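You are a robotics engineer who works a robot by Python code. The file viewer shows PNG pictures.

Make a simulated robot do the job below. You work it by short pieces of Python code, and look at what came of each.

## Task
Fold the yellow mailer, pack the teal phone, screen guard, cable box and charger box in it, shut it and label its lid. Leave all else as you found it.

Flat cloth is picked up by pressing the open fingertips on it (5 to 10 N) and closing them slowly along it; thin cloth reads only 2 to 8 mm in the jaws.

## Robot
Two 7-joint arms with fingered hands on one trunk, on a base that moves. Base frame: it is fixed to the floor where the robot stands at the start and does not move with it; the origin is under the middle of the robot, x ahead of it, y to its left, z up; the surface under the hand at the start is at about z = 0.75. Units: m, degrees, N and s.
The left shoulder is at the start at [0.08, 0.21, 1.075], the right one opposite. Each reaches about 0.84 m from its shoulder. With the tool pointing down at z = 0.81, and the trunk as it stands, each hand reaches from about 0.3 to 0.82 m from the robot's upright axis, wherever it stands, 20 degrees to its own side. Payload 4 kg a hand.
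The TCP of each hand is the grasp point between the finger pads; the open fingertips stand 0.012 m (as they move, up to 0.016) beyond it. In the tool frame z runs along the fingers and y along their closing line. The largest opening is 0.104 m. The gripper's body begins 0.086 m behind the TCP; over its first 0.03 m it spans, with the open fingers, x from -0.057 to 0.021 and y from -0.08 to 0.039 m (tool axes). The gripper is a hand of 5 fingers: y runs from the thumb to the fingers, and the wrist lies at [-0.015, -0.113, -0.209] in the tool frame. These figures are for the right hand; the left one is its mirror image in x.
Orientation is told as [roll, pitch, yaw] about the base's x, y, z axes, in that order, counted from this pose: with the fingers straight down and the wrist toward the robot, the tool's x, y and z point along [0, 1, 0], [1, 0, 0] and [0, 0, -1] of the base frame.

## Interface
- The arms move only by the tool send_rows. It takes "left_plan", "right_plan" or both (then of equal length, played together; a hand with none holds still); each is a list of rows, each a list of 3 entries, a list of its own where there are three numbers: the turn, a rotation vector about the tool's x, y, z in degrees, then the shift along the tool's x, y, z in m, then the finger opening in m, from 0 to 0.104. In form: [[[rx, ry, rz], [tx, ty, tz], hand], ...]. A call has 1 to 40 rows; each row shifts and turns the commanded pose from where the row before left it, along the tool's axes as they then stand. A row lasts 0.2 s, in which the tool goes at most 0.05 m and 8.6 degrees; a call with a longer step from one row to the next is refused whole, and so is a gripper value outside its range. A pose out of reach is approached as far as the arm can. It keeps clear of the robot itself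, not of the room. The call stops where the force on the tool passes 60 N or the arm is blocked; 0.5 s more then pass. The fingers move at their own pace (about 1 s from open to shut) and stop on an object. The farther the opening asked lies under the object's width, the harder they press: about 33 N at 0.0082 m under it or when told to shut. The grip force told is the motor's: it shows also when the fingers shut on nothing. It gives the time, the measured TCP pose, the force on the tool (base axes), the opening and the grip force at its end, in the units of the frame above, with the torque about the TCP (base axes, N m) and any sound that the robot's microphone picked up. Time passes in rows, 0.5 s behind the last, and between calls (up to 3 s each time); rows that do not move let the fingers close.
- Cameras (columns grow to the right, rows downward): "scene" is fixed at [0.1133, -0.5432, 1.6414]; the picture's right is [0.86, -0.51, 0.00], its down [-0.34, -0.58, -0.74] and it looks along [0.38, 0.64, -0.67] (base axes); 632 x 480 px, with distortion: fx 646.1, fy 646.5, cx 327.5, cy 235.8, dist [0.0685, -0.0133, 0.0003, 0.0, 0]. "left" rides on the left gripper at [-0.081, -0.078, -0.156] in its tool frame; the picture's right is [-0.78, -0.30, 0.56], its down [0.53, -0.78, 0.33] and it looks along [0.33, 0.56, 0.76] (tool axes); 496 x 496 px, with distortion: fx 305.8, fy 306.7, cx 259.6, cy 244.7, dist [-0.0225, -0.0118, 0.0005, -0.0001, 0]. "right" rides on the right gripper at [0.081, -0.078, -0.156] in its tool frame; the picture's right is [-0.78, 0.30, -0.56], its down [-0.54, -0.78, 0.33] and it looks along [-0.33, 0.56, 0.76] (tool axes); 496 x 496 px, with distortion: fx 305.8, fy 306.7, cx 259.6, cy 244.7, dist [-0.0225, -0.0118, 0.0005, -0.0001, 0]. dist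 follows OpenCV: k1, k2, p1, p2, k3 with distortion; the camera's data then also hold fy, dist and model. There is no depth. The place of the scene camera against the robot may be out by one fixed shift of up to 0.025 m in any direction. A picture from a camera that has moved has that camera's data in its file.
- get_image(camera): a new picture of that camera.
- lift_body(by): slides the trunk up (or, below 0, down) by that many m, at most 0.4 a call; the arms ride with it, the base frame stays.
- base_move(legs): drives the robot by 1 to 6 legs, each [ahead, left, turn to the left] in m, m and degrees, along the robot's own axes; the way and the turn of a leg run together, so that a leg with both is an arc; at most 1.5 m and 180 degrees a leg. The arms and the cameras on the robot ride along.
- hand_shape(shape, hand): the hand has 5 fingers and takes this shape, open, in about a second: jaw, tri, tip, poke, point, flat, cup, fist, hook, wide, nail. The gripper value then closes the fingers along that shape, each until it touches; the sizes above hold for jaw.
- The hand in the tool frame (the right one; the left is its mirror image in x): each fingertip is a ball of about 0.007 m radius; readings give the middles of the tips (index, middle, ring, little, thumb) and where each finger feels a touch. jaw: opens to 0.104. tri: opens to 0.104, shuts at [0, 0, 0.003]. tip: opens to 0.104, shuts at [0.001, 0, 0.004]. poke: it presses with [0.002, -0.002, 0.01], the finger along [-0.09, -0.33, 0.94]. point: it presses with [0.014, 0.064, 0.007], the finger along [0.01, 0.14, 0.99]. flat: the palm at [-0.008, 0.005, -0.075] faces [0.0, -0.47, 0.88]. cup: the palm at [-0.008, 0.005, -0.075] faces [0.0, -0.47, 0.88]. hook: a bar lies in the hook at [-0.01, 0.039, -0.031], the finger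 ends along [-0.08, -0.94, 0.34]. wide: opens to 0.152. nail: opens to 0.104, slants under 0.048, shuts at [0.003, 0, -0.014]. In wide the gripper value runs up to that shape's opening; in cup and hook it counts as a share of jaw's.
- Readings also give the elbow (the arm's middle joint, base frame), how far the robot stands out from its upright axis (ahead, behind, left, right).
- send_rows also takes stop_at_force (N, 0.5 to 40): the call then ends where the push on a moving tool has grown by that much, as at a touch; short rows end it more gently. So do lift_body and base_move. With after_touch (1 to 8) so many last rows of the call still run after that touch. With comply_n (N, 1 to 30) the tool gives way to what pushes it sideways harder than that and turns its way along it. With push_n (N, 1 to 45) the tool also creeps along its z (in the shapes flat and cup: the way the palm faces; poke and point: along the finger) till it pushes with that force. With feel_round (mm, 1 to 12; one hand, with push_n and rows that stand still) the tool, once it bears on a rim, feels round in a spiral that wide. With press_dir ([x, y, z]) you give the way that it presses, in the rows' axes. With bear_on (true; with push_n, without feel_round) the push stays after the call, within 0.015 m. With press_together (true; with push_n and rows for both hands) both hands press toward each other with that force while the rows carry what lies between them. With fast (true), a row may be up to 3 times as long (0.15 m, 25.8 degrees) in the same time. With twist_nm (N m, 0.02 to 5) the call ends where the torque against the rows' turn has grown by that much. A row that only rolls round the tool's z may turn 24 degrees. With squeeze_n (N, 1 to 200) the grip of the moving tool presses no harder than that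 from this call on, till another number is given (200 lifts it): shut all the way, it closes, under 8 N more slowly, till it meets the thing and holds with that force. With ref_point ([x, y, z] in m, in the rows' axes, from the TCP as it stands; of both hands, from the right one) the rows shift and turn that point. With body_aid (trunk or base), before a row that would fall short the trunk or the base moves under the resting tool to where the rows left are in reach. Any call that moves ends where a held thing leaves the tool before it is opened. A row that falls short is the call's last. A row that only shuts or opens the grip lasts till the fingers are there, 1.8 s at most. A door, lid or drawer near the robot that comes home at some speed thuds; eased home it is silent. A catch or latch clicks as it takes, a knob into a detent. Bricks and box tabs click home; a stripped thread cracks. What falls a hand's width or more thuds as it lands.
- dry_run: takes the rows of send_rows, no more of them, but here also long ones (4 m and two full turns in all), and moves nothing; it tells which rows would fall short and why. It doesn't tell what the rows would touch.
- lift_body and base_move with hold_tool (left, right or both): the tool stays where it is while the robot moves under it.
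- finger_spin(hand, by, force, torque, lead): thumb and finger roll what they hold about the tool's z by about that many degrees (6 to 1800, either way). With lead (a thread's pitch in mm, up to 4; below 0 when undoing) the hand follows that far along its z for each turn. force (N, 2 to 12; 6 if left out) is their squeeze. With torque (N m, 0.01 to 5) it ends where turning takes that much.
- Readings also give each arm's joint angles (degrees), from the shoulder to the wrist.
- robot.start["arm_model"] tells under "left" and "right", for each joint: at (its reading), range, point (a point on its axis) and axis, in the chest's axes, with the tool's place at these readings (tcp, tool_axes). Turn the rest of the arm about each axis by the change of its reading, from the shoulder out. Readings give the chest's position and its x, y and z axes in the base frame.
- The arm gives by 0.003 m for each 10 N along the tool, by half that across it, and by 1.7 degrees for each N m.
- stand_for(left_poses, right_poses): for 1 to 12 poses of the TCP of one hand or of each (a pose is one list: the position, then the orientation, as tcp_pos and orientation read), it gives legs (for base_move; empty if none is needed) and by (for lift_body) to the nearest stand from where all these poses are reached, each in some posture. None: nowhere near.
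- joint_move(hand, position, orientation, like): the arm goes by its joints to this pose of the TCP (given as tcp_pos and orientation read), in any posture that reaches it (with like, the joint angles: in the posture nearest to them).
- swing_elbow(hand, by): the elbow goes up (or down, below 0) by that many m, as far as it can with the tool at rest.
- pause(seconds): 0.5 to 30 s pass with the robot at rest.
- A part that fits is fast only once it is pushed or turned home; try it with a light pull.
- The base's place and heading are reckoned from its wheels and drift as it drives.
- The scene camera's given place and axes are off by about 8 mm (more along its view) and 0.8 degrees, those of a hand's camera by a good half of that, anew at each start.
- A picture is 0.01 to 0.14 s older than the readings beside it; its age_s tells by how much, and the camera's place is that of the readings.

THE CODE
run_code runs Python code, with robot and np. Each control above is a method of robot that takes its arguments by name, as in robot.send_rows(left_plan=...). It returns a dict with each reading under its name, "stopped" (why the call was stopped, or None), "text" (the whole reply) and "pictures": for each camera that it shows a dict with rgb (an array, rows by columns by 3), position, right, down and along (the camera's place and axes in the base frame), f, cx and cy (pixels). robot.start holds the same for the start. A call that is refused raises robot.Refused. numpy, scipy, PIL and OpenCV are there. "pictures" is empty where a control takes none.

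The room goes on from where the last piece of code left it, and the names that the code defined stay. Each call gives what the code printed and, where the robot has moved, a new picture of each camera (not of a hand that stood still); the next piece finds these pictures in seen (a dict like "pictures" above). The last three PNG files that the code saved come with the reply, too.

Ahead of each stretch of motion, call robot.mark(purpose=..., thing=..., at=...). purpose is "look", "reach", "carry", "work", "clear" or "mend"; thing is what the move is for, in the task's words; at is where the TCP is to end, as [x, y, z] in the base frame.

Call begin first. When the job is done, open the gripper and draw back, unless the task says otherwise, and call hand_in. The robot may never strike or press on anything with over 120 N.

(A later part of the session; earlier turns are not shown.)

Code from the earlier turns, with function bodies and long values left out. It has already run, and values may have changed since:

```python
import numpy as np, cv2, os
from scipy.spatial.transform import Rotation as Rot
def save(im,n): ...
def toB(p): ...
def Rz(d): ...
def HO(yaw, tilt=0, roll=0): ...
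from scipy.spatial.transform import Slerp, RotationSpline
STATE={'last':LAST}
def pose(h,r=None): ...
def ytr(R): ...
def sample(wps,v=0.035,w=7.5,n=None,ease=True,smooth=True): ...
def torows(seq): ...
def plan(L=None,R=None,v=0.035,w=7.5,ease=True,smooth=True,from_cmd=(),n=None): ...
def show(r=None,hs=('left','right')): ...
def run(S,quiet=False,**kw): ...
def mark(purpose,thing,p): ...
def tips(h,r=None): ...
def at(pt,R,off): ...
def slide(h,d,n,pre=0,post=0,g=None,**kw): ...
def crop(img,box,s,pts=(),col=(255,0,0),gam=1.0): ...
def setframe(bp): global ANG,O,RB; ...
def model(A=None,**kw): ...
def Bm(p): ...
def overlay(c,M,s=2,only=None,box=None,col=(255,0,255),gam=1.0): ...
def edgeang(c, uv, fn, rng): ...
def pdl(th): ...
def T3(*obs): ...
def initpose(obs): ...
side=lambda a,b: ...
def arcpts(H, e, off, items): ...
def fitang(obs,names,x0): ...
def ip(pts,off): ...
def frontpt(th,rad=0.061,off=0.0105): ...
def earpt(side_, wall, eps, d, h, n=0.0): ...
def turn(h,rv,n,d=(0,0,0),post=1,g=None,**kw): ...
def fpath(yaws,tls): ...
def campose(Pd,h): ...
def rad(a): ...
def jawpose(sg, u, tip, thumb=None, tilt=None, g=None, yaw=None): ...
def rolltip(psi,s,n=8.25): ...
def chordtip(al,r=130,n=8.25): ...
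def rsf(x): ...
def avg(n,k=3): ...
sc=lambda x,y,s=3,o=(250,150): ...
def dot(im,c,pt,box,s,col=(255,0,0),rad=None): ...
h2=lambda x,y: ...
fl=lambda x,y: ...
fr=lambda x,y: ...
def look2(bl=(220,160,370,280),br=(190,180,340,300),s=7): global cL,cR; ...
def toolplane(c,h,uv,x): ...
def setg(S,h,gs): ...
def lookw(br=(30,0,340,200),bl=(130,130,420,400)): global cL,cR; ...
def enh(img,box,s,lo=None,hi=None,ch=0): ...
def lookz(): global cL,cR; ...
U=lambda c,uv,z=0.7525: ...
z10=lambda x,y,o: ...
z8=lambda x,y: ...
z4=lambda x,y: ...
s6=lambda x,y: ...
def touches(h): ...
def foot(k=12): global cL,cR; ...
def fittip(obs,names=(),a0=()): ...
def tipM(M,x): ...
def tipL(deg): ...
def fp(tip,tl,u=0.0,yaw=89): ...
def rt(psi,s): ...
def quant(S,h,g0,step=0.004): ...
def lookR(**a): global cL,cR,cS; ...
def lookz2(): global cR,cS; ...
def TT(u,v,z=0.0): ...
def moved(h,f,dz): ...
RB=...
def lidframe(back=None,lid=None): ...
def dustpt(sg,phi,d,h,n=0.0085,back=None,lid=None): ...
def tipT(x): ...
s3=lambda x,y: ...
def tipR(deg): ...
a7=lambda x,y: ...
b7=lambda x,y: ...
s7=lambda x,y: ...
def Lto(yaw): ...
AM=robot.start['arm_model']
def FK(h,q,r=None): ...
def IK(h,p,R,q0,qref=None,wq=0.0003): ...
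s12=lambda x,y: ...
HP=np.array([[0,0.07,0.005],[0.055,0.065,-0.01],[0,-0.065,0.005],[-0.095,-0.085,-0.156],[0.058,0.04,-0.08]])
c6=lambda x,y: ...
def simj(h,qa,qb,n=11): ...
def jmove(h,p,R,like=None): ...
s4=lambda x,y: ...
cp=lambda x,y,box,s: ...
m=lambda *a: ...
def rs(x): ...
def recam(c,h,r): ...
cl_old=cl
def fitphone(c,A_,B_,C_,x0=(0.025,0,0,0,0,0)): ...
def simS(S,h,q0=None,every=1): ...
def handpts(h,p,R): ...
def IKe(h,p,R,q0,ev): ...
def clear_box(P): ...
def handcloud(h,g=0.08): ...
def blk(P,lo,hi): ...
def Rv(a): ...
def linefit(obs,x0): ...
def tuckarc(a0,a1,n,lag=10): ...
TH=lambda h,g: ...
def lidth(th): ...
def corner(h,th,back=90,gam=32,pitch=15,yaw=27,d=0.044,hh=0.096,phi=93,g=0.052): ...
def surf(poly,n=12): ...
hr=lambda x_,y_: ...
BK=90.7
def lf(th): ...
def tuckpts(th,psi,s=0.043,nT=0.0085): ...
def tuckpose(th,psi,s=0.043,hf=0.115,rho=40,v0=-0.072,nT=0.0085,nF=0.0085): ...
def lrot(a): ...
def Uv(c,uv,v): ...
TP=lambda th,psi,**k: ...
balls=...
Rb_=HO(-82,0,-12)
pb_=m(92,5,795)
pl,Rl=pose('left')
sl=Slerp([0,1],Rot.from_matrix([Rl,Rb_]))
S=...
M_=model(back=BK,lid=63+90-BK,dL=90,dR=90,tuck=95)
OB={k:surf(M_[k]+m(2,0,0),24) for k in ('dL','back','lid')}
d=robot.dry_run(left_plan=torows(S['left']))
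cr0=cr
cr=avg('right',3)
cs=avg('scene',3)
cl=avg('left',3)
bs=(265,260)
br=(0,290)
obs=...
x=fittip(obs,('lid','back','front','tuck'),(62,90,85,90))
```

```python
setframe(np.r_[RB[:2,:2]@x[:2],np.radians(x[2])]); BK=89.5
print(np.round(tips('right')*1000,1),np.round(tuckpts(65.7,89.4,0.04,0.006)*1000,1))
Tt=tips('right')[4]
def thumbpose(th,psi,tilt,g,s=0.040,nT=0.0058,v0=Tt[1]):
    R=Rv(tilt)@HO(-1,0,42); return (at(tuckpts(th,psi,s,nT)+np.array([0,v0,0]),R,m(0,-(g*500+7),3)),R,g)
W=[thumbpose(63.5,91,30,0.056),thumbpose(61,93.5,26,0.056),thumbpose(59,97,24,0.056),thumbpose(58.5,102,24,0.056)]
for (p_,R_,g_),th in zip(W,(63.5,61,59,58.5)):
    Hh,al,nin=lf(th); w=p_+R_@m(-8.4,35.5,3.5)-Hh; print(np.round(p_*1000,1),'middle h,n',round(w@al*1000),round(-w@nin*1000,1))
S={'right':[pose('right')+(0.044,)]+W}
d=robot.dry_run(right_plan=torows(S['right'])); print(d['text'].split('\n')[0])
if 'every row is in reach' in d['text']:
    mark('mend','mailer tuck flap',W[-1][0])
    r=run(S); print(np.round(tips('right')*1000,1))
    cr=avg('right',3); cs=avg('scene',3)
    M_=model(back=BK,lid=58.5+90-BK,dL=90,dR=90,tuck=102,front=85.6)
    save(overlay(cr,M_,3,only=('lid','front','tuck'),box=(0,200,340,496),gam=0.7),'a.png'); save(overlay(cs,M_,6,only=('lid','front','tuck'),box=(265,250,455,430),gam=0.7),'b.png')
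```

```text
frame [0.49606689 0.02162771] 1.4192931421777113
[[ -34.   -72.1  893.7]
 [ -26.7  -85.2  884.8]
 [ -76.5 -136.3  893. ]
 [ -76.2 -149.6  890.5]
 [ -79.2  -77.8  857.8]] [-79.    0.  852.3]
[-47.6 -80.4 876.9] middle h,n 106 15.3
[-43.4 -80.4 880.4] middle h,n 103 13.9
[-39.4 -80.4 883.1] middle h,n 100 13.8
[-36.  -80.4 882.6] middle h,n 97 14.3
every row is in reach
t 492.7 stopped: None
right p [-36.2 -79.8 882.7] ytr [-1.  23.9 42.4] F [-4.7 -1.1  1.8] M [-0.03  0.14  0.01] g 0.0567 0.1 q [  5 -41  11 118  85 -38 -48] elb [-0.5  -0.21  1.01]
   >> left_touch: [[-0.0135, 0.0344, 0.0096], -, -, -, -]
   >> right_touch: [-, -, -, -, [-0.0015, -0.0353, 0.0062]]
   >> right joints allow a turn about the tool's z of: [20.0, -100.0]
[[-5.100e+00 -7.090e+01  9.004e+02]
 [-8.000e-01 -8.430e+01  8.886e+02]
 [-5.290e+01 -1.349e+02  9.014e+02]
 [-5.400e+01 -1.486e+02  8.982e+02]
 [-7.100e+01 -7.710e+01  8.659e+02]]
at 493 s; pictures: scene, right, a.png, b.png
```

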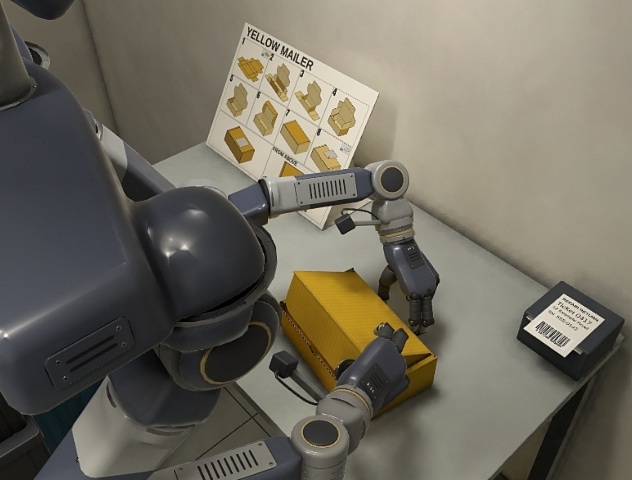

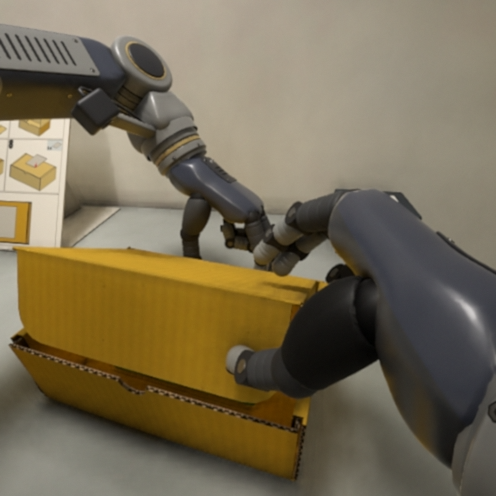

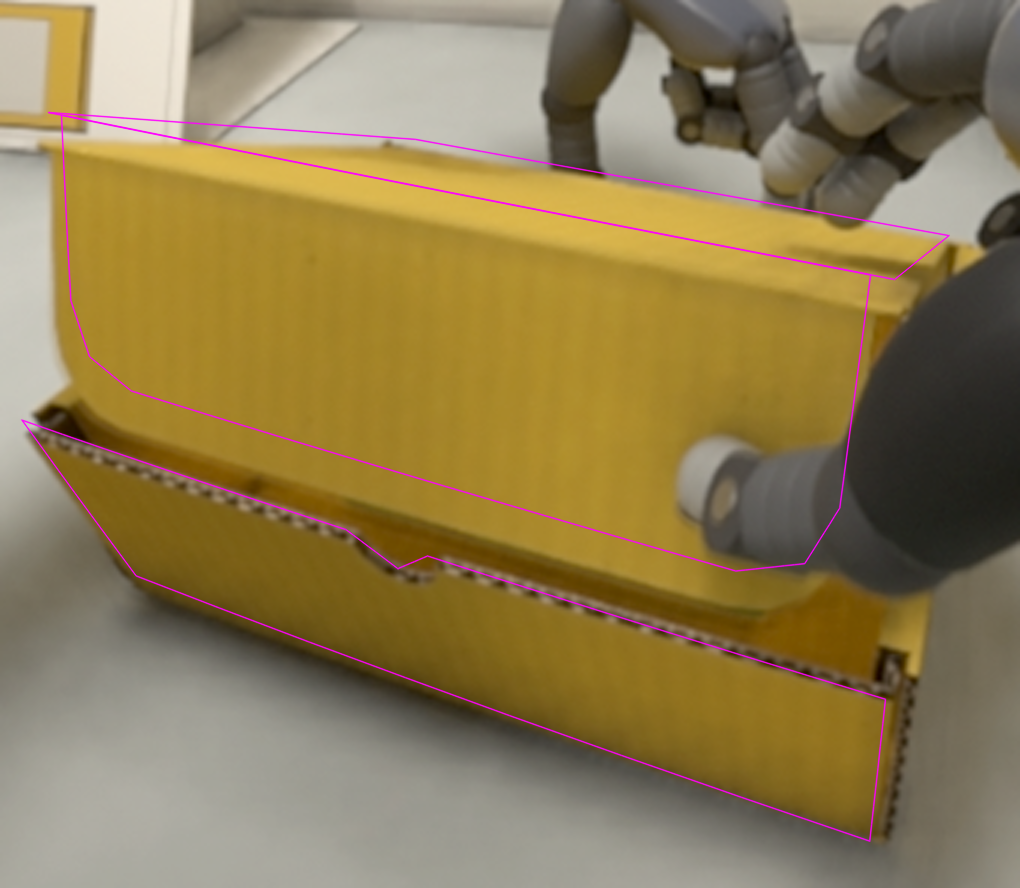

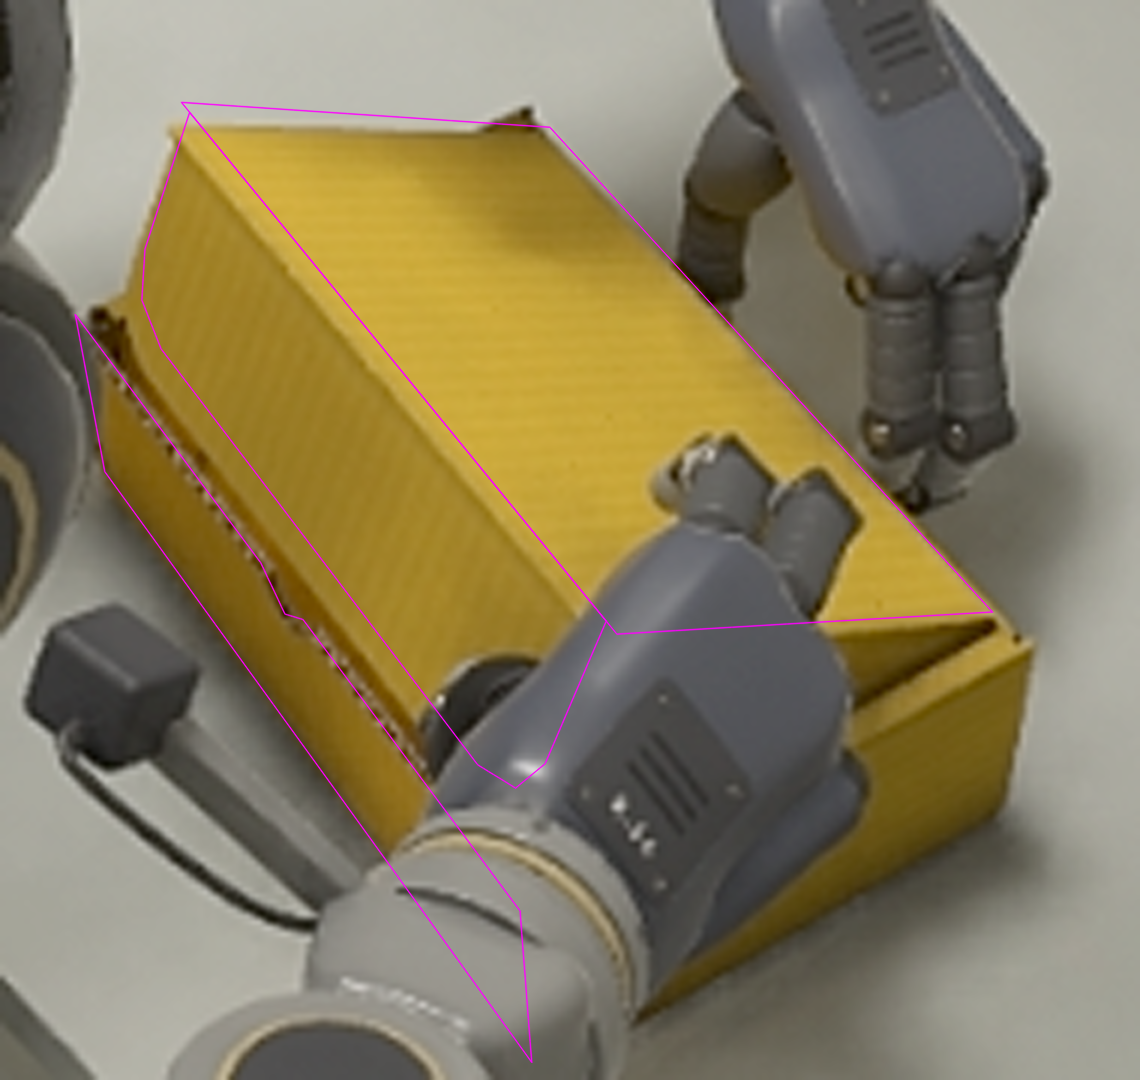

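```python
bs=(265,250); br=(0,200)
obs=[(cs,'base',1,cp(1002,812,bs,6)),(cs,'front',2,cp(88,315,bs,6)),(cs,'lid',2,cp(171,129,bs,6)),(cs,'back',2,cp(528,109,bs,6)),(cs,'lid',0,cp(993,622,bs,6)),
     (cr,'front',2,cp(29,434,br,3)),(cr,'front',6,cp(905,700,br,3)),(cr,'base',3,cp(138,587,br,3)),(cr,'base',0,cp(886,838,br,3)),(cr,'lid',2,cp(40,146,br,3)),(cr,'lid',3,cp(905,313,br,3)),(cr,'tuck',4,cp(128,430,br,3)),(cr,'tuck',5,cp(745,611,br,3))]
x=fittip(obs,('lid','back','front','tuck'),(62,90,85,100))
th_=x[4]+x[5]-90; M_=model(lid=x[4],back=x[5],front=x[6],tuck=x[7]); print(th_,np.round(M_['tuck'][4]*1000,1),np.round(M_['front'][2]*1000,1))
```

```text
shift [ 0.3 -2.4] yaw,tip [0.78 0.  ] {'lid': np.float64(59.9), 'back': np.float64(91.0), 'front': np.float64(85.2), 'tuck': np.float64(98.8)} [-0.2  0.4 -2.2  1.6 -0.6  0.4 -0.6  0.8  0.3 -1.1 -1.4 -2.  -0.3 -0.8
 -1.6 -2.5  3.7  1.   0.6 -0.4  0.2  1.1 -0.8 -0.9 -0.2 -0.5]
60.93388843465249 [-76.6  81.  832.9] [-80.6 115.  825.2]
at 493 s; pictures: none, as the robot has not moved
```

```python
setframe(np.r_[RB[:2,:2]@x[:2],np.radians(x[2])]); BK=91
p,R=pose('right'); Hh,al,nin=lf(61)
inw=-(tuckpts(61,99,0.03,0.01)-tuckpts(61,99,0.03,0.0))/0.01
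S={'right':[(p,R,0.056)]+[(Hh+Rv(a)@(p+inw*i_-Hh),Rv(a*0.5)@R,0.056) for a,i_ in ((1,0.0018),(3.5,0.0022),(6.5,0.0022),(10,0.0015))]}
# keep the thumb (not the TCP) on the arc
T0=tips('right')[4]; off=R.T@(T0-p)
S={'right':[(p,R,0.056)]+[(at(Hh+Rv(a)@(T0+inw*i_-Hh),Rv(a*0.3)@R,off),Rv(a*0.3)@R,0.056) for a,i_ in ((1,0.0018),(3.5,0.0022),(6.5,0.0022),(10,0.0015))]}
mark('work','mailer tuck flap',S['right'][-1][0])
r=run(S,stop_at_force=5.0); print(np.round(tips('right')*1000,1))
cr=avg('right',3); cs=avg('scene',3)
M_=model(back=BK,lid=71+90-BK,dL=90,dR=90,tuck=101,front=85.2)
save(overlay(cr,M_,3,only=('lid','front'),box=(0,200,340,496),gam=0.7),'a.png')
```

```text
frame [0.49639128 0.01920068] 2.2040451438181416
t 495.0 stopped: None
right p [-41.7 -78.3 856.9] ytr [-2.2 27.  42.7] F [-2.6  0.1  2.6] M [-0.01  0.08  0.  ] g 0.0552 0.1 q [  8 -41  10 112  97 -38 -63] elb [-0.5  -0.19  1.01]
   >> left_touch: [[-0.0136, 0.0336, 0.0085], -, -, -, -]
   >> right_touch: [-, [-0.0126, 0.0293, 0.0074], -, -, [-0.0022, -0.0302, 0.007]]
   >> right joints allow a turn about the tool's z of: [30.0, -110.0]
[[ -11.5  -70.1  876.3]
 [  -6.8  -83.4  864.7]
 [ -60.4 -133.1  874.5]
 [ -61.6 -146.8  871.2]
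 [ -71.3  -74.6  838.6]]
at 495 s; pictures: scene, right, a.png
```

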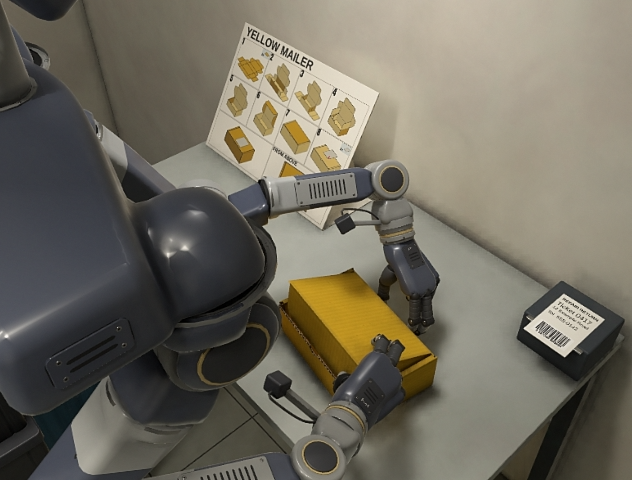

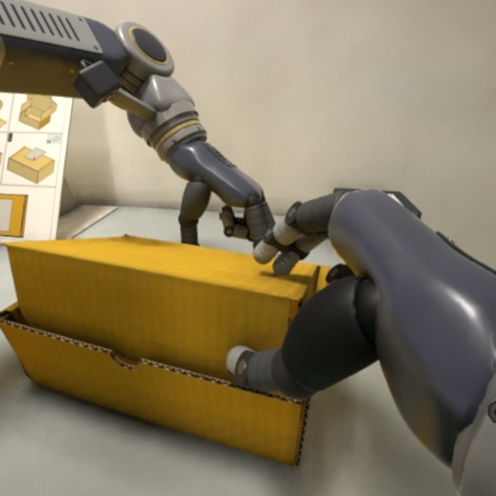

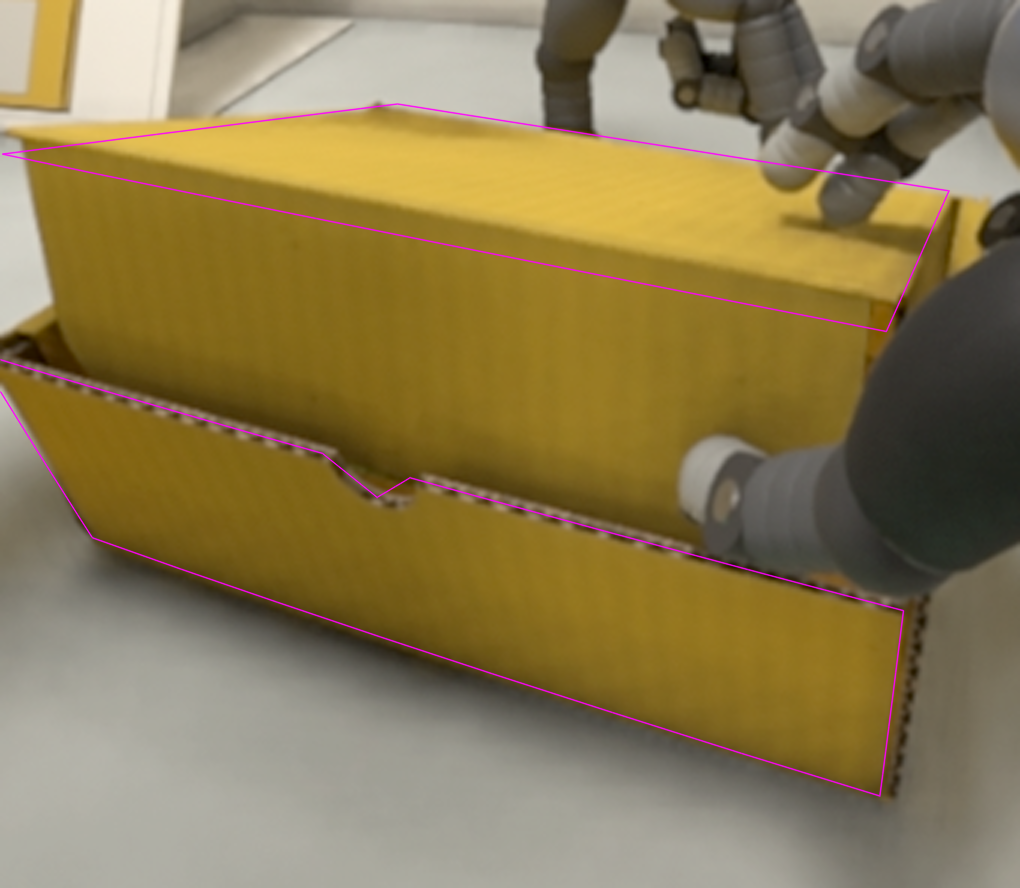

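```python
Mi=tips('right')[1]; Hh,al,nin=lf(68.5); w=Mi-Hh; hf=w@al; nF=-w@nin; print(hf,nF)
def fpose(th,tilt,rho,g,yaw=-2):
    Hh,al,nin=lf(th); R=Rv(tilt)@HO(yaw,0,rho); F=Hh+al*(hf+0.004*(th-68.5)/22)-nin*nF; F[1]=Mi[1]+0.002*(42-rho)/20
    return (at(F,R,m(-8.4,g*500+7.5,3.7)),R,g)
W=[fpose(69.5,21,39,0.056),fpose(71,14,35,0.064),fpose(74,9,31,0.072),fpose(78,7,27,0.072),fpose(82,6,24,0.072),fpose(86,6,22,0.072),fpose(89,6,21,0.072)]
for p_,R_,g_ in W: print(np.round(p_*1000),'thumb',np.round((p_+R_@m(0,-(g_*500+7.5),3))*1000),'ringDIP',np.round((p_+R_@m(-25,-5,-38))*1000),'litDIP',np.round((p_+R_@m(-43,-5,-42))*1000))
S={'right':[pose('right')+(0.056,)]+W}
d=robot.dry_run(right_plan=torows(S['right'])); print(d['text'].split('\n')[0])
if 'every row is in reach' in d['text']:
    mark('work','mailer lid',W[-1][0])
    r=run(S,stop_at_force=12.0); print(np.round(tips('right')*1000,1))
    cr=avg('right',3); cs=avg('scene',3); save(crop(cs['rgb'],(265,250,455,440),6,gam=0.7),'b.png')
```

```text
0.08846799339376506 0.006222452696860733
[-44. -78. 858.] thumb [-76. -75. 843.] ringDIP [ -55. -121.  869.] litDIP [ -52. -137.  861.]
[-49. -77. 859.] thumb [-87. -73. 848.] ringDIP [ -59. -119.  874.] litDIP [ -58. -136.  867.]
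[-55. -76. 858.] thumb [-97. -72. 848.] ringDIP [ -64. -116.  876.] litDIP [ -64. -134.  870.]
[-58. -75. 853.] thumb [-100.  -72.  845.] ringDIP [ -67. -114.  875.] litDIP [ -67. -132.  870.]
[-60. -74. 848.] thumb [-103.  -71.  840.] ringDIP [ -69. -112.  871.] litDIP [ -69. -130.  868.]
[-61. -74. 841.] thumb [-104.  -71.  834.] ringDIP [ -70. -111.  866.] litDIP [ -71. -129.  863.]
[-63. -73. 836.] thumb [-105.  -71.  829.] ringDIP [ -72. -110.  862.] litDIP [ -72. -128.  859.]
every row is in reach
t 497.1 stopped: None
right p [-59.5 -72.4 839.2] ytr [-2.1  6.6 21.3] F [1.7 0.  3.3] M [-0.02 -0.17  0.03] g 0.0713 0.1 q [ 17 -40 -10 127  15 -43  -1] elb [-0.5  -0.16  1.01]
   >> left_touch: [[-0.0153, 0.0313, 0.006], -, -, -, -]
   >> right_touch: [-, [-0.0143, 0.0419, 0.0118], -, -, -]
   >> right joints allow a turn about the tool's z of: [0.0, -110.0]
[[ -15.8  -64.   843.8]
 [ -17.3  -81.2  836.5]
 [ -72.7 -115.2  880. ]
 [ -75.5 -128.8  882.3]
 [-102.5  -70.1  831.1]]
at 497 s; pictures: scene, right, b.png
```

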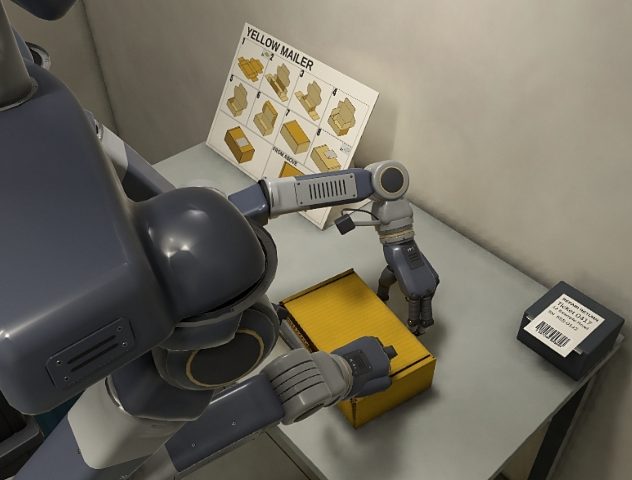

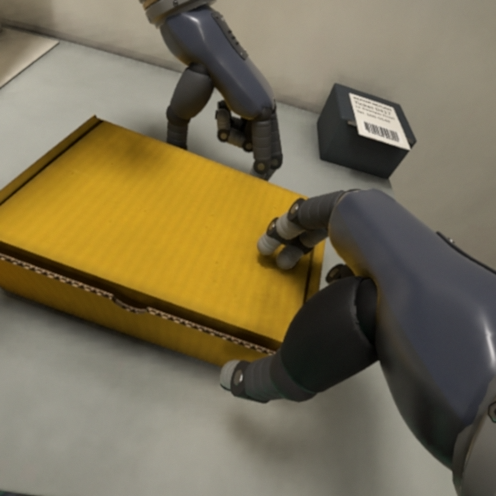

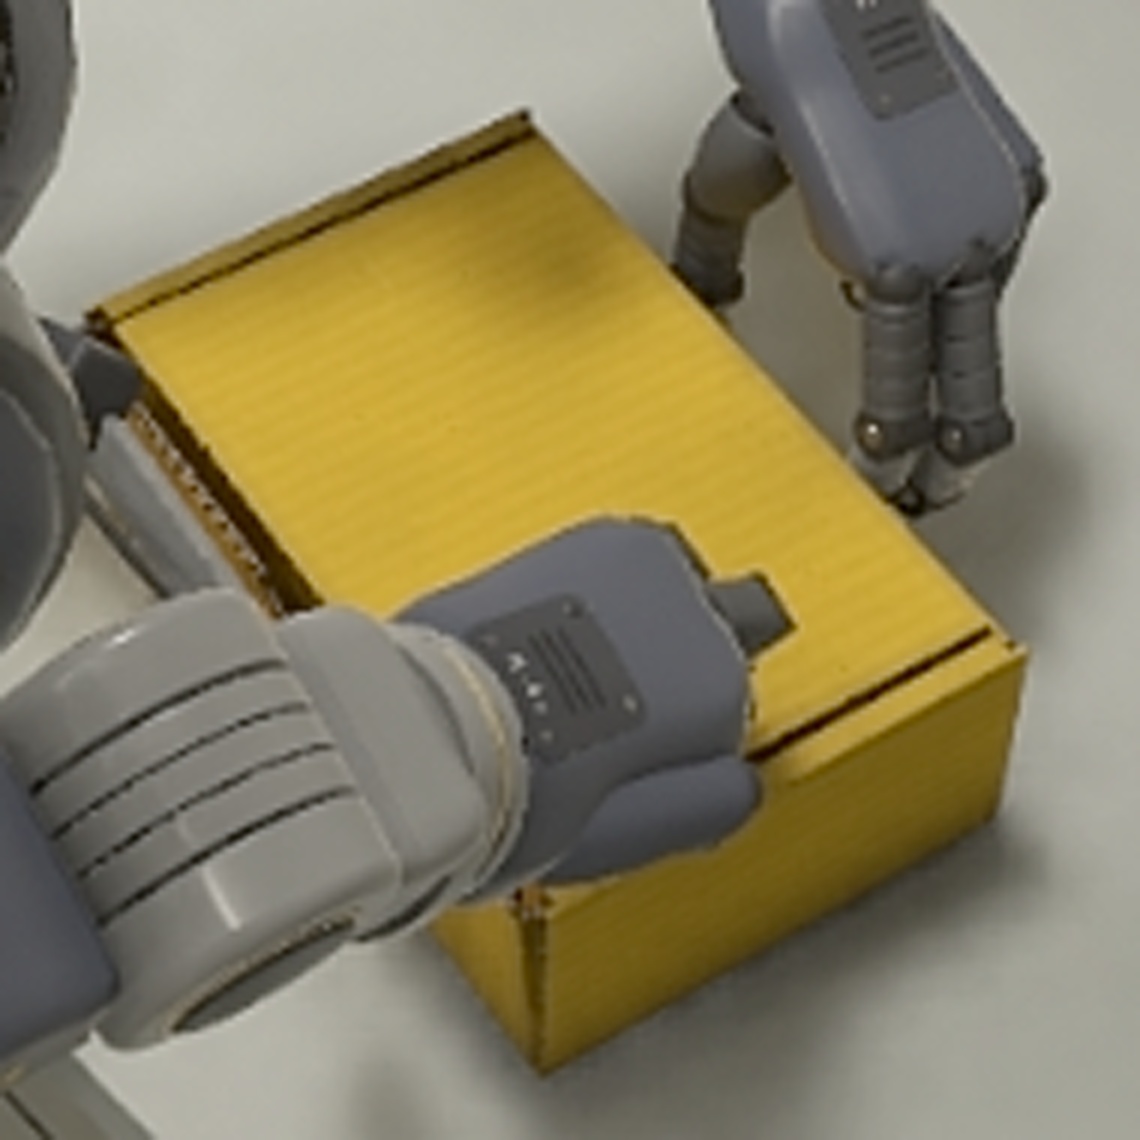

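```python
r=slide('right',[0,0,-0.011],6,stop_at_force=8.0); print(np.round(tips('right')*1000,1))
cr=avg('right',3); cs=avg('scene',3); save(crop(cs['rgb'],(265,250,455,440),6,gam=0.7),'b.png')
```

```text
t 498.8 stopped: stopped in row 6 (right hand): the force on the tool changed by as much as was asked; the commanded pose now lies on the row's line, as far along as the tool got
right p [-59.5 -74.1 834.7] ytr [-2.2  7.  21.1] F [-0.9 -0.5  3.4] M [-0.07 -0.18 -0.05] g 0.0711 0.0 q [ 17 -40 -10 126  15 -42  -1] elb [-0.5  -0.16  1.01]
   >> left_touch: [[-0.0136, 0.0327, 0.0058], -, -, -, -]
   >> right_touch: [-, [-0.013, 0.042, 0.0114], -, -, -]
   >> right joints allow a turn about the tool's z of: [0.0, -110.0]
   >> stopped in row 6 (right hand): the force on the tool changed by as much as was asked; the commanded pose now lies on the row's line, as far along as the tool got
[[ -15.8  -65.8  839.6]
 [ -17.   -83.3  833. ]
 [ -73.  -116.7  875.6]
 [ -75.9 -130.4  877.9]
 [-102.4  -71.8  826.3]]
at 499 s; pictures: scene, right, b.png
```

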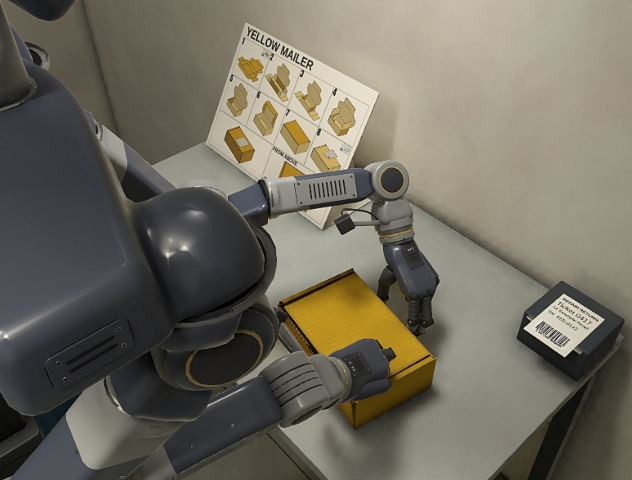

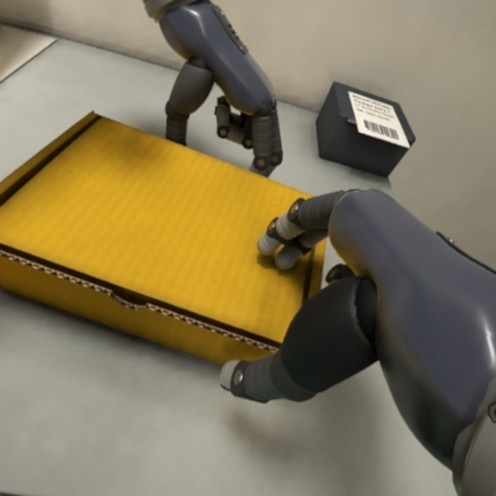

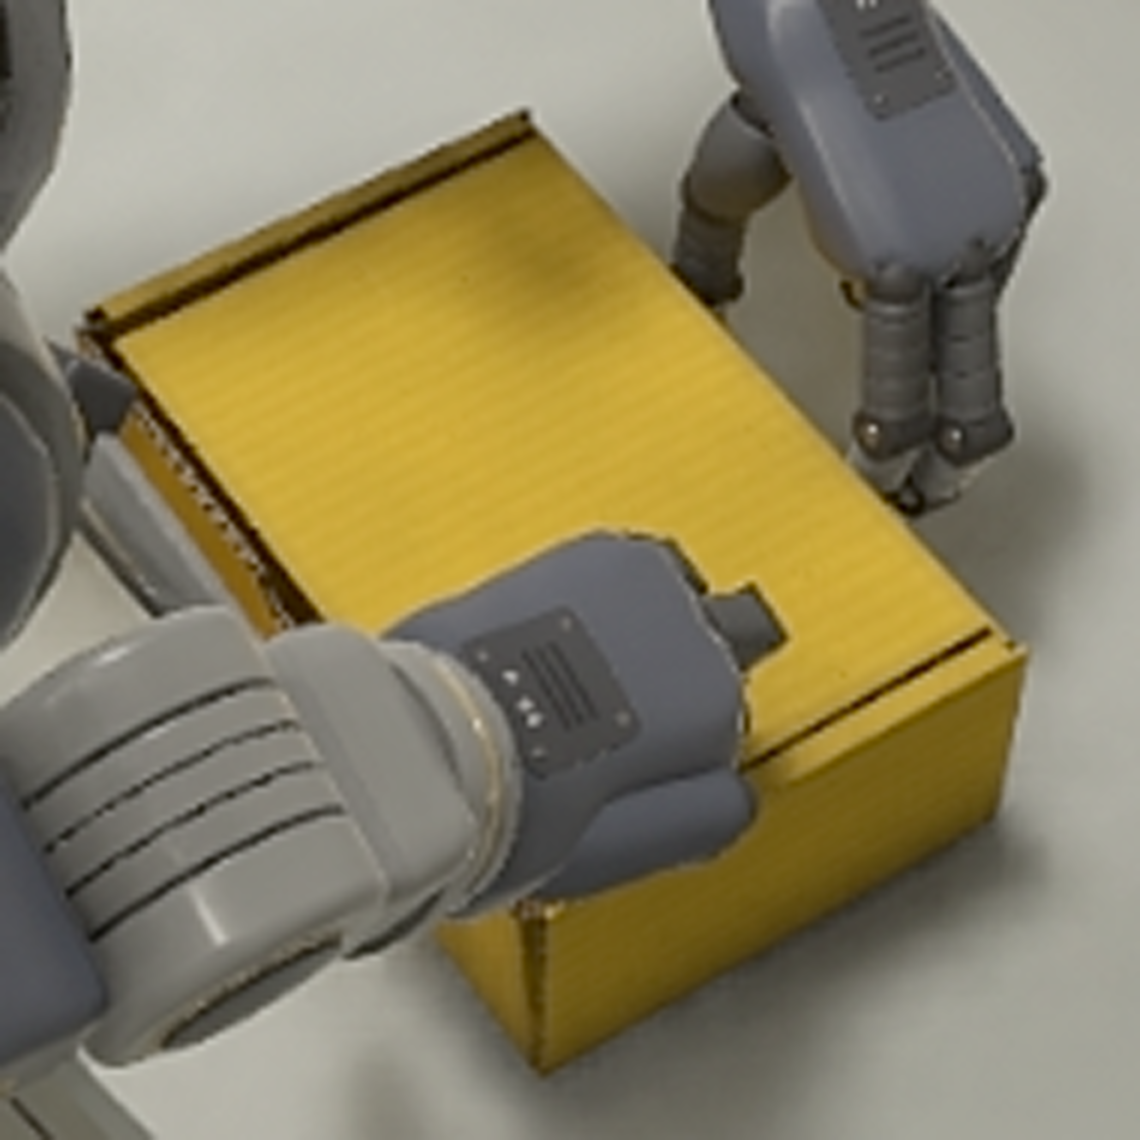

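```python
def rect(c,src,w,h_,s=1):
    Hm=cv2.getPerspectiveTransform(np.float32(src),np.float32([(0,0),(w,0),(w,h_),(0,h_)])); return cv2.warpPerspective(c['rgb'],Hm,(w,h_),flags=cv2.INTER_CUBIC)
save(np.hstack([crop(cl_old['rgb'],(245,60,395,165),6,gam=1.0),cv2.resize(crop(cs['rgb'],(215,110,335,225),6),(660,630))]),'a.png')
src=np.float32([(223,148),(346,29),(402,117),(284,214)]); Hm=cv2.getPerspectiveTransform(src,np.float32([(75,118),(75,-118),(-75,-118),(-75,118)]))
print(np.round(cv2.perspectiveTransform(np.float32([[(279,110),(319,71),(363,137),(324,168)]]),Hm)[0],1))
save(np.hstack([crop(cr['rgb'],(305,70,425,190),6,gam=0.7),cv2.resize(crop(cs['rgb'],(510,270,632,392),6,gam=0.7),(720,720))]),'b.png')
```

```text
[[ 58.2  16.3]
 [ 59.3 -59.9]
 [-59.5 -56.8]
 [-57.4  18. ]]
at 499 s; pictures: a.png, b.png
```

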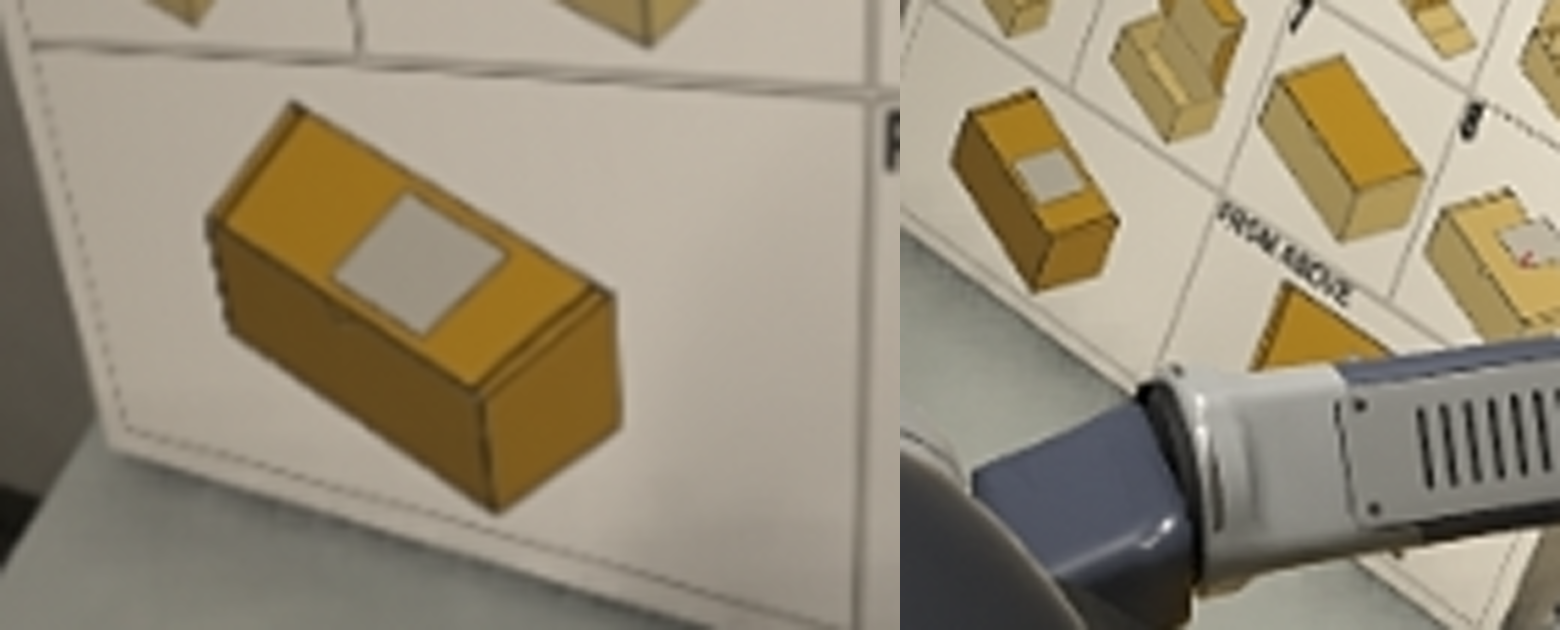

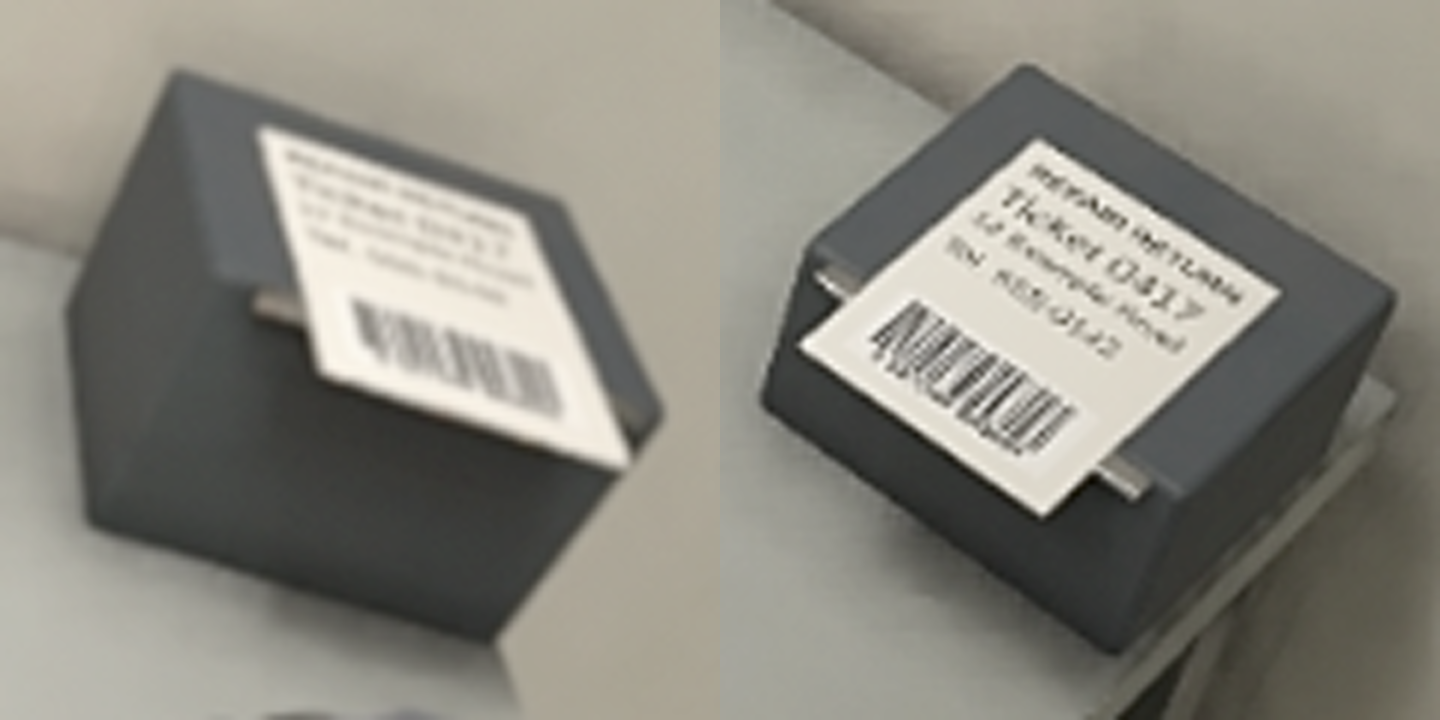

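```python
bR=(305,70); bS=(510,270); sS=720/122
LAB=[T3((cr,cp(*a,bR,6)),(cs,cp(b[0]-720,b[1],bS,sS))) for a,b in (((323,377),(799,347)),((628,470),(1043,518)),((526,215),(1281,293)),((258,128),(1038,138)))]
print('disp');[T3((cr,cp(*a,bR,6)),(cs,cp(b[0]-720,b[1],bS,sS))) for a,b in (((90,524),(761,403)),((494,642),(1115,655)),((217,276),(809,247)),((664,410),(1180,496)),((255,314),(813,277)))]
LAB=np.array(LAB); LABb=Bm(LAB)
print([round(np.linalg.norm(LAB[i]-LAB[(i+1)%4])*1000,1) for i in range(4)],np.degrees(np.arctan2(*((LAB[2]+LAB[3]-LAB[0]-LAB[1])[[1,0]]))))
print(np.round(toB(np.array(STATE['last']['chest position']))*1000))
```

```text
[ 233.  -146.3  823.7] [[-0.0, -0.0], [-0.0, 0.0]]
[ 245.3 -221.5  824.1] [[0.1, 0.6], [0.0, -0.5]]
[ 358.  -203.3  826.4] [[0.1, 0.6], [-0.0, -0.5]]
[ 347.2 -126.9  825. ] [[0.1, 0.2], [-0.0, -0.2]]
disp
[ 263.  -120.6  752.4] [[0.0, 0.1], [0.0, -0.1]]
[ 282.  -236.1  752.2] [[0.0, 0.3], [0.0, -0.3]]
[ 263.2 -120.6  822.2] [[0.0, 0.1], [-0.0, -0.1]]
[ 281.5 -235.3  824.3] [[0.1, 0.8], [0.0, -0.7]]
[ 255.2 -130.2  821.9] [[-0.2, -0.7], [0.0, 0.6]]
[np.float64(76.2), np.float64(114.2), np.float64(77.2), np.float64(115.8)] 9.411021360299868
[-403.   10. 1225.]
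at 499 s; pictures: none, as the robot has not moved
```

```python
aL=np.array([np.cos(np.radians(9.4)),np.sin(np.radians(9.4)),0]); nearL=(LAB[0]+LAB[1])/2
def PU(yaw,p):   # palm up: z forward pitched down by p, fingers below
    z=np.array([np.cos(np.radians(p)),0,-np.sin(np.radians(p))]); y=np.array([-np.sin(np.radians(p)),0,-np.cos(np.radians(p))]); return Rz(yaw)@np.c_[np.cross(y,z),y,z]
q0=np.array(STATE['last']['right_joint angles']); print(np.round(q0))
pk=nearL+aL*0.007
for nm,P,R in (('PU pick',pk,PU(9.4,5)),('PU place',m(-52,-21,850),PU(0,15)),('PU place25',m(-52,-21,860),PU(0,25)),('top pick',pk,HO(9.4,58)),('top place',m(-52,-21,860),HO(0,58)),('top place far',m(45,0,860),HO(0,58))):
    seen_=set()
    for qq in ([0,20,0,80,0,-40,170],[0,20,0,80,0,-40,-170],[0,20,0,80,150,-40,0],[0,20,0,80,-150,-40,0],[0,0,0,90,0,20,0],[0,0,0,90,-90,-30,-80],[0,0,0,90,90,-30,80]):
        q,er=IK('right',P,R,np.array(qq,float)); key=tuple(np.round(q[4:]/40))
        if er<0.01 and key not in seen_: seen_.add(key); print(nm,np.round(q).astype(int),'elb',np.round(FK('right',q)[2][3]*1000),'wr',np.round(FK('right',q)[2][5]*1000))
```

```text
[ 17. -40. -10. 126.  15. -42.  -1.]
PU pick [  8  12   5  80  12 -45 162] elb [-251. -182.  927.] wr [  48. -200.  955.]
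PU pick [  63   23  -71   80   15  -41 -171] elb [-240. -286.  946.] wr [  48. -200.  955.]
PU place [ -15  -20  -34  116  -42  -77 -123] elb [-395. -245.  949.] wr [-225.   -6. 1014.]
PU place [ 45 -59 -50 116 127  37  17] elb [-515.  -46. 1080.] wr [-225.   -6. 1014.]
PU place [ 10 -30 -48 116 132  67  46] elb [-451. -199.  970.] wr [-225.   -6. 1014.]
PU place25 [ -18  -12  -29  119  -28  -92 -130] elb [-356. -230.  935.] wr [-194.   -6. 1051.]
PU place25 [ 48 -52 -60 119 131  61  12] elb [-491.  -48. 1046.] wr [-194.   -6. 1051.]
PU place25 [-12 -13 -34 119 151  91  49] elb [-363. -226.  935.] wr [-194.   -6. 1051.]
top pick [ 10   8  11  61 -42  32  37] elb [-269. -182.  925.] wr [  14. -236.  839.]
top pick [ -13   10   40   61  127  -35 -138] elb [-263. -159.  927.] wr [  14. -237.  839.]
top pick [   3    8   21   61  135  -33 -141] elb [-267. -175.  925.] wr [  14. -237.  839.]
top place [ -43  -27  -19   94 -110  -76  113] elb [-378. -309.  965.] wr [-290.  -36.  875.]
top place [ -4 -36 -31  94  44  57 -54] elb [-474. -242.  993.] wr [-290.  -36.  875.]
top place [  61  -63  -20   94  130  -61 -169] elb [-469.   27. 1107.] wr [-290.  -36.  875.]
top place [ 25 -49 -31  94   5  47 -27] elb [-522. -132. 1039.] wr [-290.  -36.  875.]
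top place [ 33 -52 -30  94  -8  48 -17] elb [-523.  -95. 1055.] wr [-290.  -36.  875.]
top place far [ -35  -15  -11   89 -109  -59  113] elb [-359. -256.  940.] wr [-193.  -15.  875.]
top place far [  2 -20 -34  88  54  48 -61] elb [-408. -211.  949.] wr [-193.  -15.  875.]
top place far [-17 -17 -22  88  64  54 -65] elb [-381. -239.  943.] wr [-193.  -15.  875.]
top place far [ 41 -35 -44  88   8  36 -31] elb [-457. -101.  988.] wr [-193.  -15.  875.]
top place far [ 50 -41 -44  88 -10  36 -18] elb [-459.  -63. 1007.] wr [-193.  -15.  875.]
top place far [ 29 -29 -44  88  27  39 -45] elb [-447. -144.  970.] wr [-193.  -15.  875.]
at 499 s; pictures: none, as the robot has not moved
```

```python
import inspect
print(pose('right'), pose('left'))
print(LAB, nearL, aL)
```

```text
(array([-0.05948381, -0.07406782,  0.8347    ]), array([[-0.00796026,  0.99181187,  0.12745921],
       [ 0.93395061, -0.0381717 ,  0.35535783],
       [ 0.35731345,  0.12186934, -0.92599944]])) (array([0.08685991, 0.0022605 , 0.7954    ]), array([[ 0.97329443,  0.10619371, -0.20352114],
       [ 0.10430461, -0.99434393, -0.02001744],
       [-0.20449574, -0.00174533, -0.9788659 ]]))
[[ 0.23296013 -0.14631952  0.82372015]
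 [ 0.24533406 -0.22154061  0.82406563]
 [ 0.35800456 -0.20332045  0.82642463]
 [ 0.34715526 -0.12693748  0.82503168]] [ 0.23914709 -0.18393006  0.82389289] [0.98657216 0.16332596 0.        ]
at 499 s; pictures: none, as the robot has not moved
```

```python
cs=avg('scene',3); cr=avg('right',2); cl=avg('left',2)
save(crop(cs['rgb'],(0,0,632,480),2),'a.png'); save(h2(crop(cl['rgb'],(0,0,496,496),1.5),crop(cr['rgb'],(0,0,496,496),1.5)) if True else None,'b.png')
print(STATE['last']['text'])
print(AM['right']['range'])
```

```text
Traceback (most recent call last):
  File "code301", line 2, in <module>
    save(crop(cs['rgb'],(0,0,632,480),2),'a.png'); save(h2(crop(cl['rgb'],(0,0,496,496),1.5),crop(cr['rgb'],(0,0,496,496),1.5)) if True else None,'b.png')
                                                   ~~~~^^^^^^^^^^^^^^^^^^^^^^^^^^^^^^^^^^^^^^^^^^^^^^^^^^^^^^^^^^^^^^^^^^^^^^^^^^^^^^^^^^^^^^^^^^^^^^^^^^^
  File "code2", line 45, in save
    def save(im,n): Image.fromarray(im).save(n)
                    ~~~~~~~~~~~~~~~^^^^
AttributeError: 'tuple' object has no attribute '__array_interface__'
at 499 s; pictures: a.png
```

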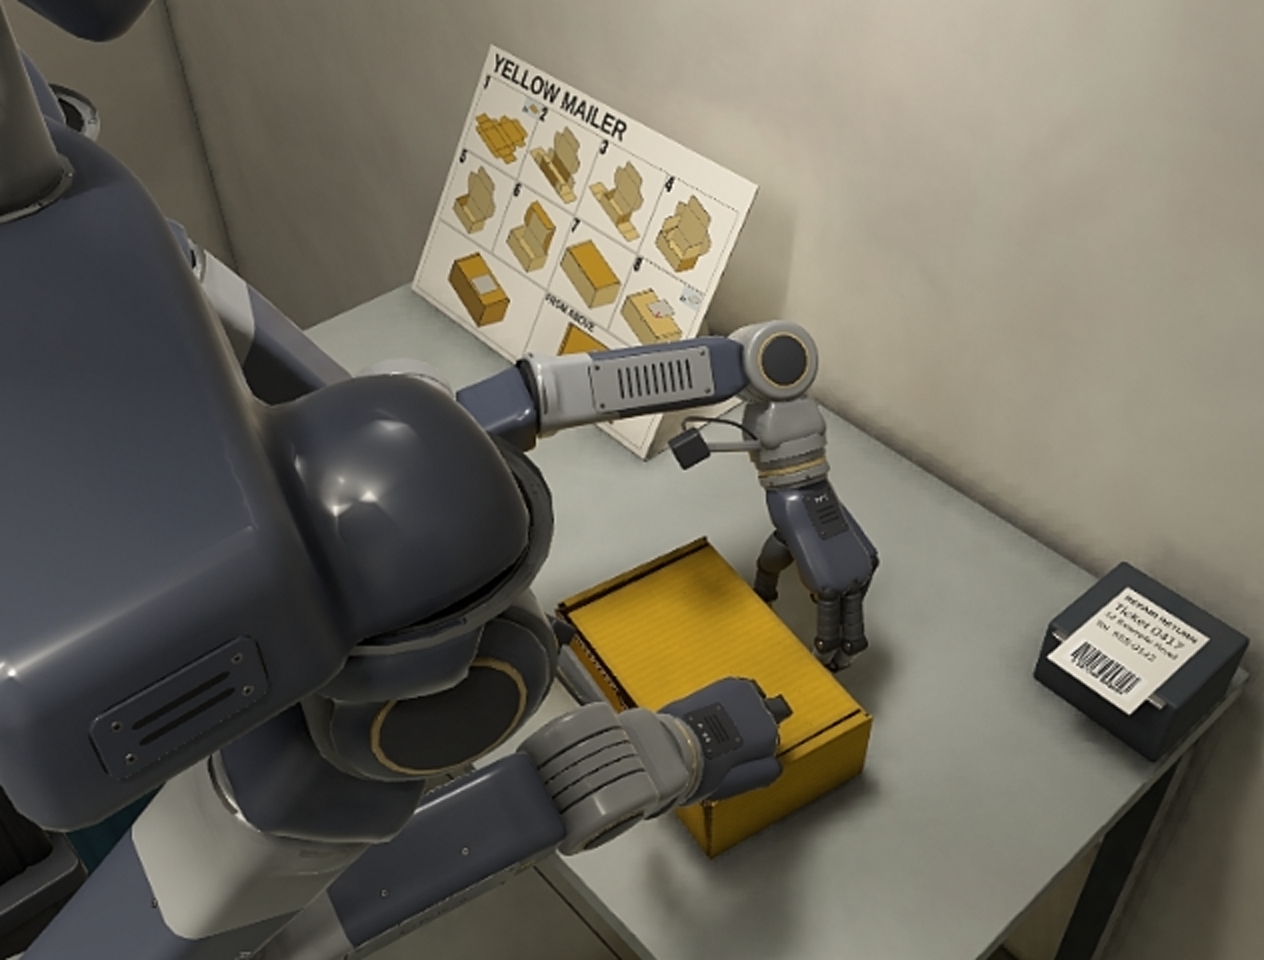

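```python
save(np.hstack([crop(cl['rgb'],(0,0,496,496),1.5),crop(cr['rgb'],(0,0,496,496),1.5)]),'b.png')
print(STATE['last']['text'])
print(AM['right']['range'])
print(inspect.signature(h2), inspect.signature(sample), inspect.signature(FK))
print(HP.shape)
```

```text
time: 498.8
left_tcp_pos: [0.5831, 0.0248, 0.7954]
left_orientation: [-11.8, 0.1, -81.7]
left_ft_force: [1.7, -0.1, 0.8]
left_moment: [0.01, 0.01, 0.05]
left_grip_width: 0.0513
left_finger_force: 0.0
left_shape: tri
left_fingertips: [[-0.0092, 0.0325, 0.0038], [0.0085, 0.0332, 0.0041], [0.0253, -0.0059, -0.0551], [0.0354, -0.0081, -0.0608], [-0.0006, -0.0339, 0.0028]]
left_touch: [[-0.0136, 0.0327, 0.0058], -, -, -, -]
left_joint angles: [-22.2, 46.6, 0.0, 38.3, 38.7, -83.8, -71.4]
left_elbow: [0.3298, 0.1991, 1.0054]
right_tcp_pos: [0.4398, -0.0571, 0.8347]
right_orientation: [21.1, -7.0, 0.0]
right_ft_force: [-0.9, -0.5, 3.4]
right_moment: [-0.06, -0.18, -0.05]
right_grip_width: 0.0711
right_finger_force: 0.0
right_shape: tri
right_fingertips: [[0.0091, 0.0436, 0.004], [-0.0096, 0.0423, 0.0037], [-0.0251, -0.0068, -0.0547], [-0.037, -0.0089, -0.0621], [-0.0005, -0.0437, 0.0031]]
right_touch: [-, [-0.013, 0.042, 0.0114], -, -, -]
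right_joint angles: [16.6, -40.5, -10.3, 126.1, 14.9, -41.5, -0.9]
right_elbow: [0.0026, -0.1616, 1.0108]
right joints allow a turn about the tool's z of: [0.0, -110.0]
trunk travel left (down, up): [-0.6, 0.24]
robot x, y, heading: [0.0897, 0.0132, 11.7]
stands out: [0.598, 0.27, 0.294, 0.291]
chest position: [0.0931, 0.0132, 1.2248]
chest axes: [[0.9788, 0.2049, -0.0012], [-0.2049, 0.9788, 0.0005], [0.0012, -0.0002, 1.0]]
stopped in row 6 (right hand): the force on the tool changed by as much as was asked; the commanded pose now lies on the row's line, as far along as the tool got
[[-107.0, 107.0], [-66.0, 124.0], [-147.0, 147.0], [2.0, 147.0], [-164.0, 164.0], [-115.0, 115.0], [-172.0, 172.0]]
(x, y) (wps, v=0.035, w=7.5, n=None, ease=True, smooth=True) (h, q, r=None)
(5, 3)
at 499 s; pictures: b.png
```

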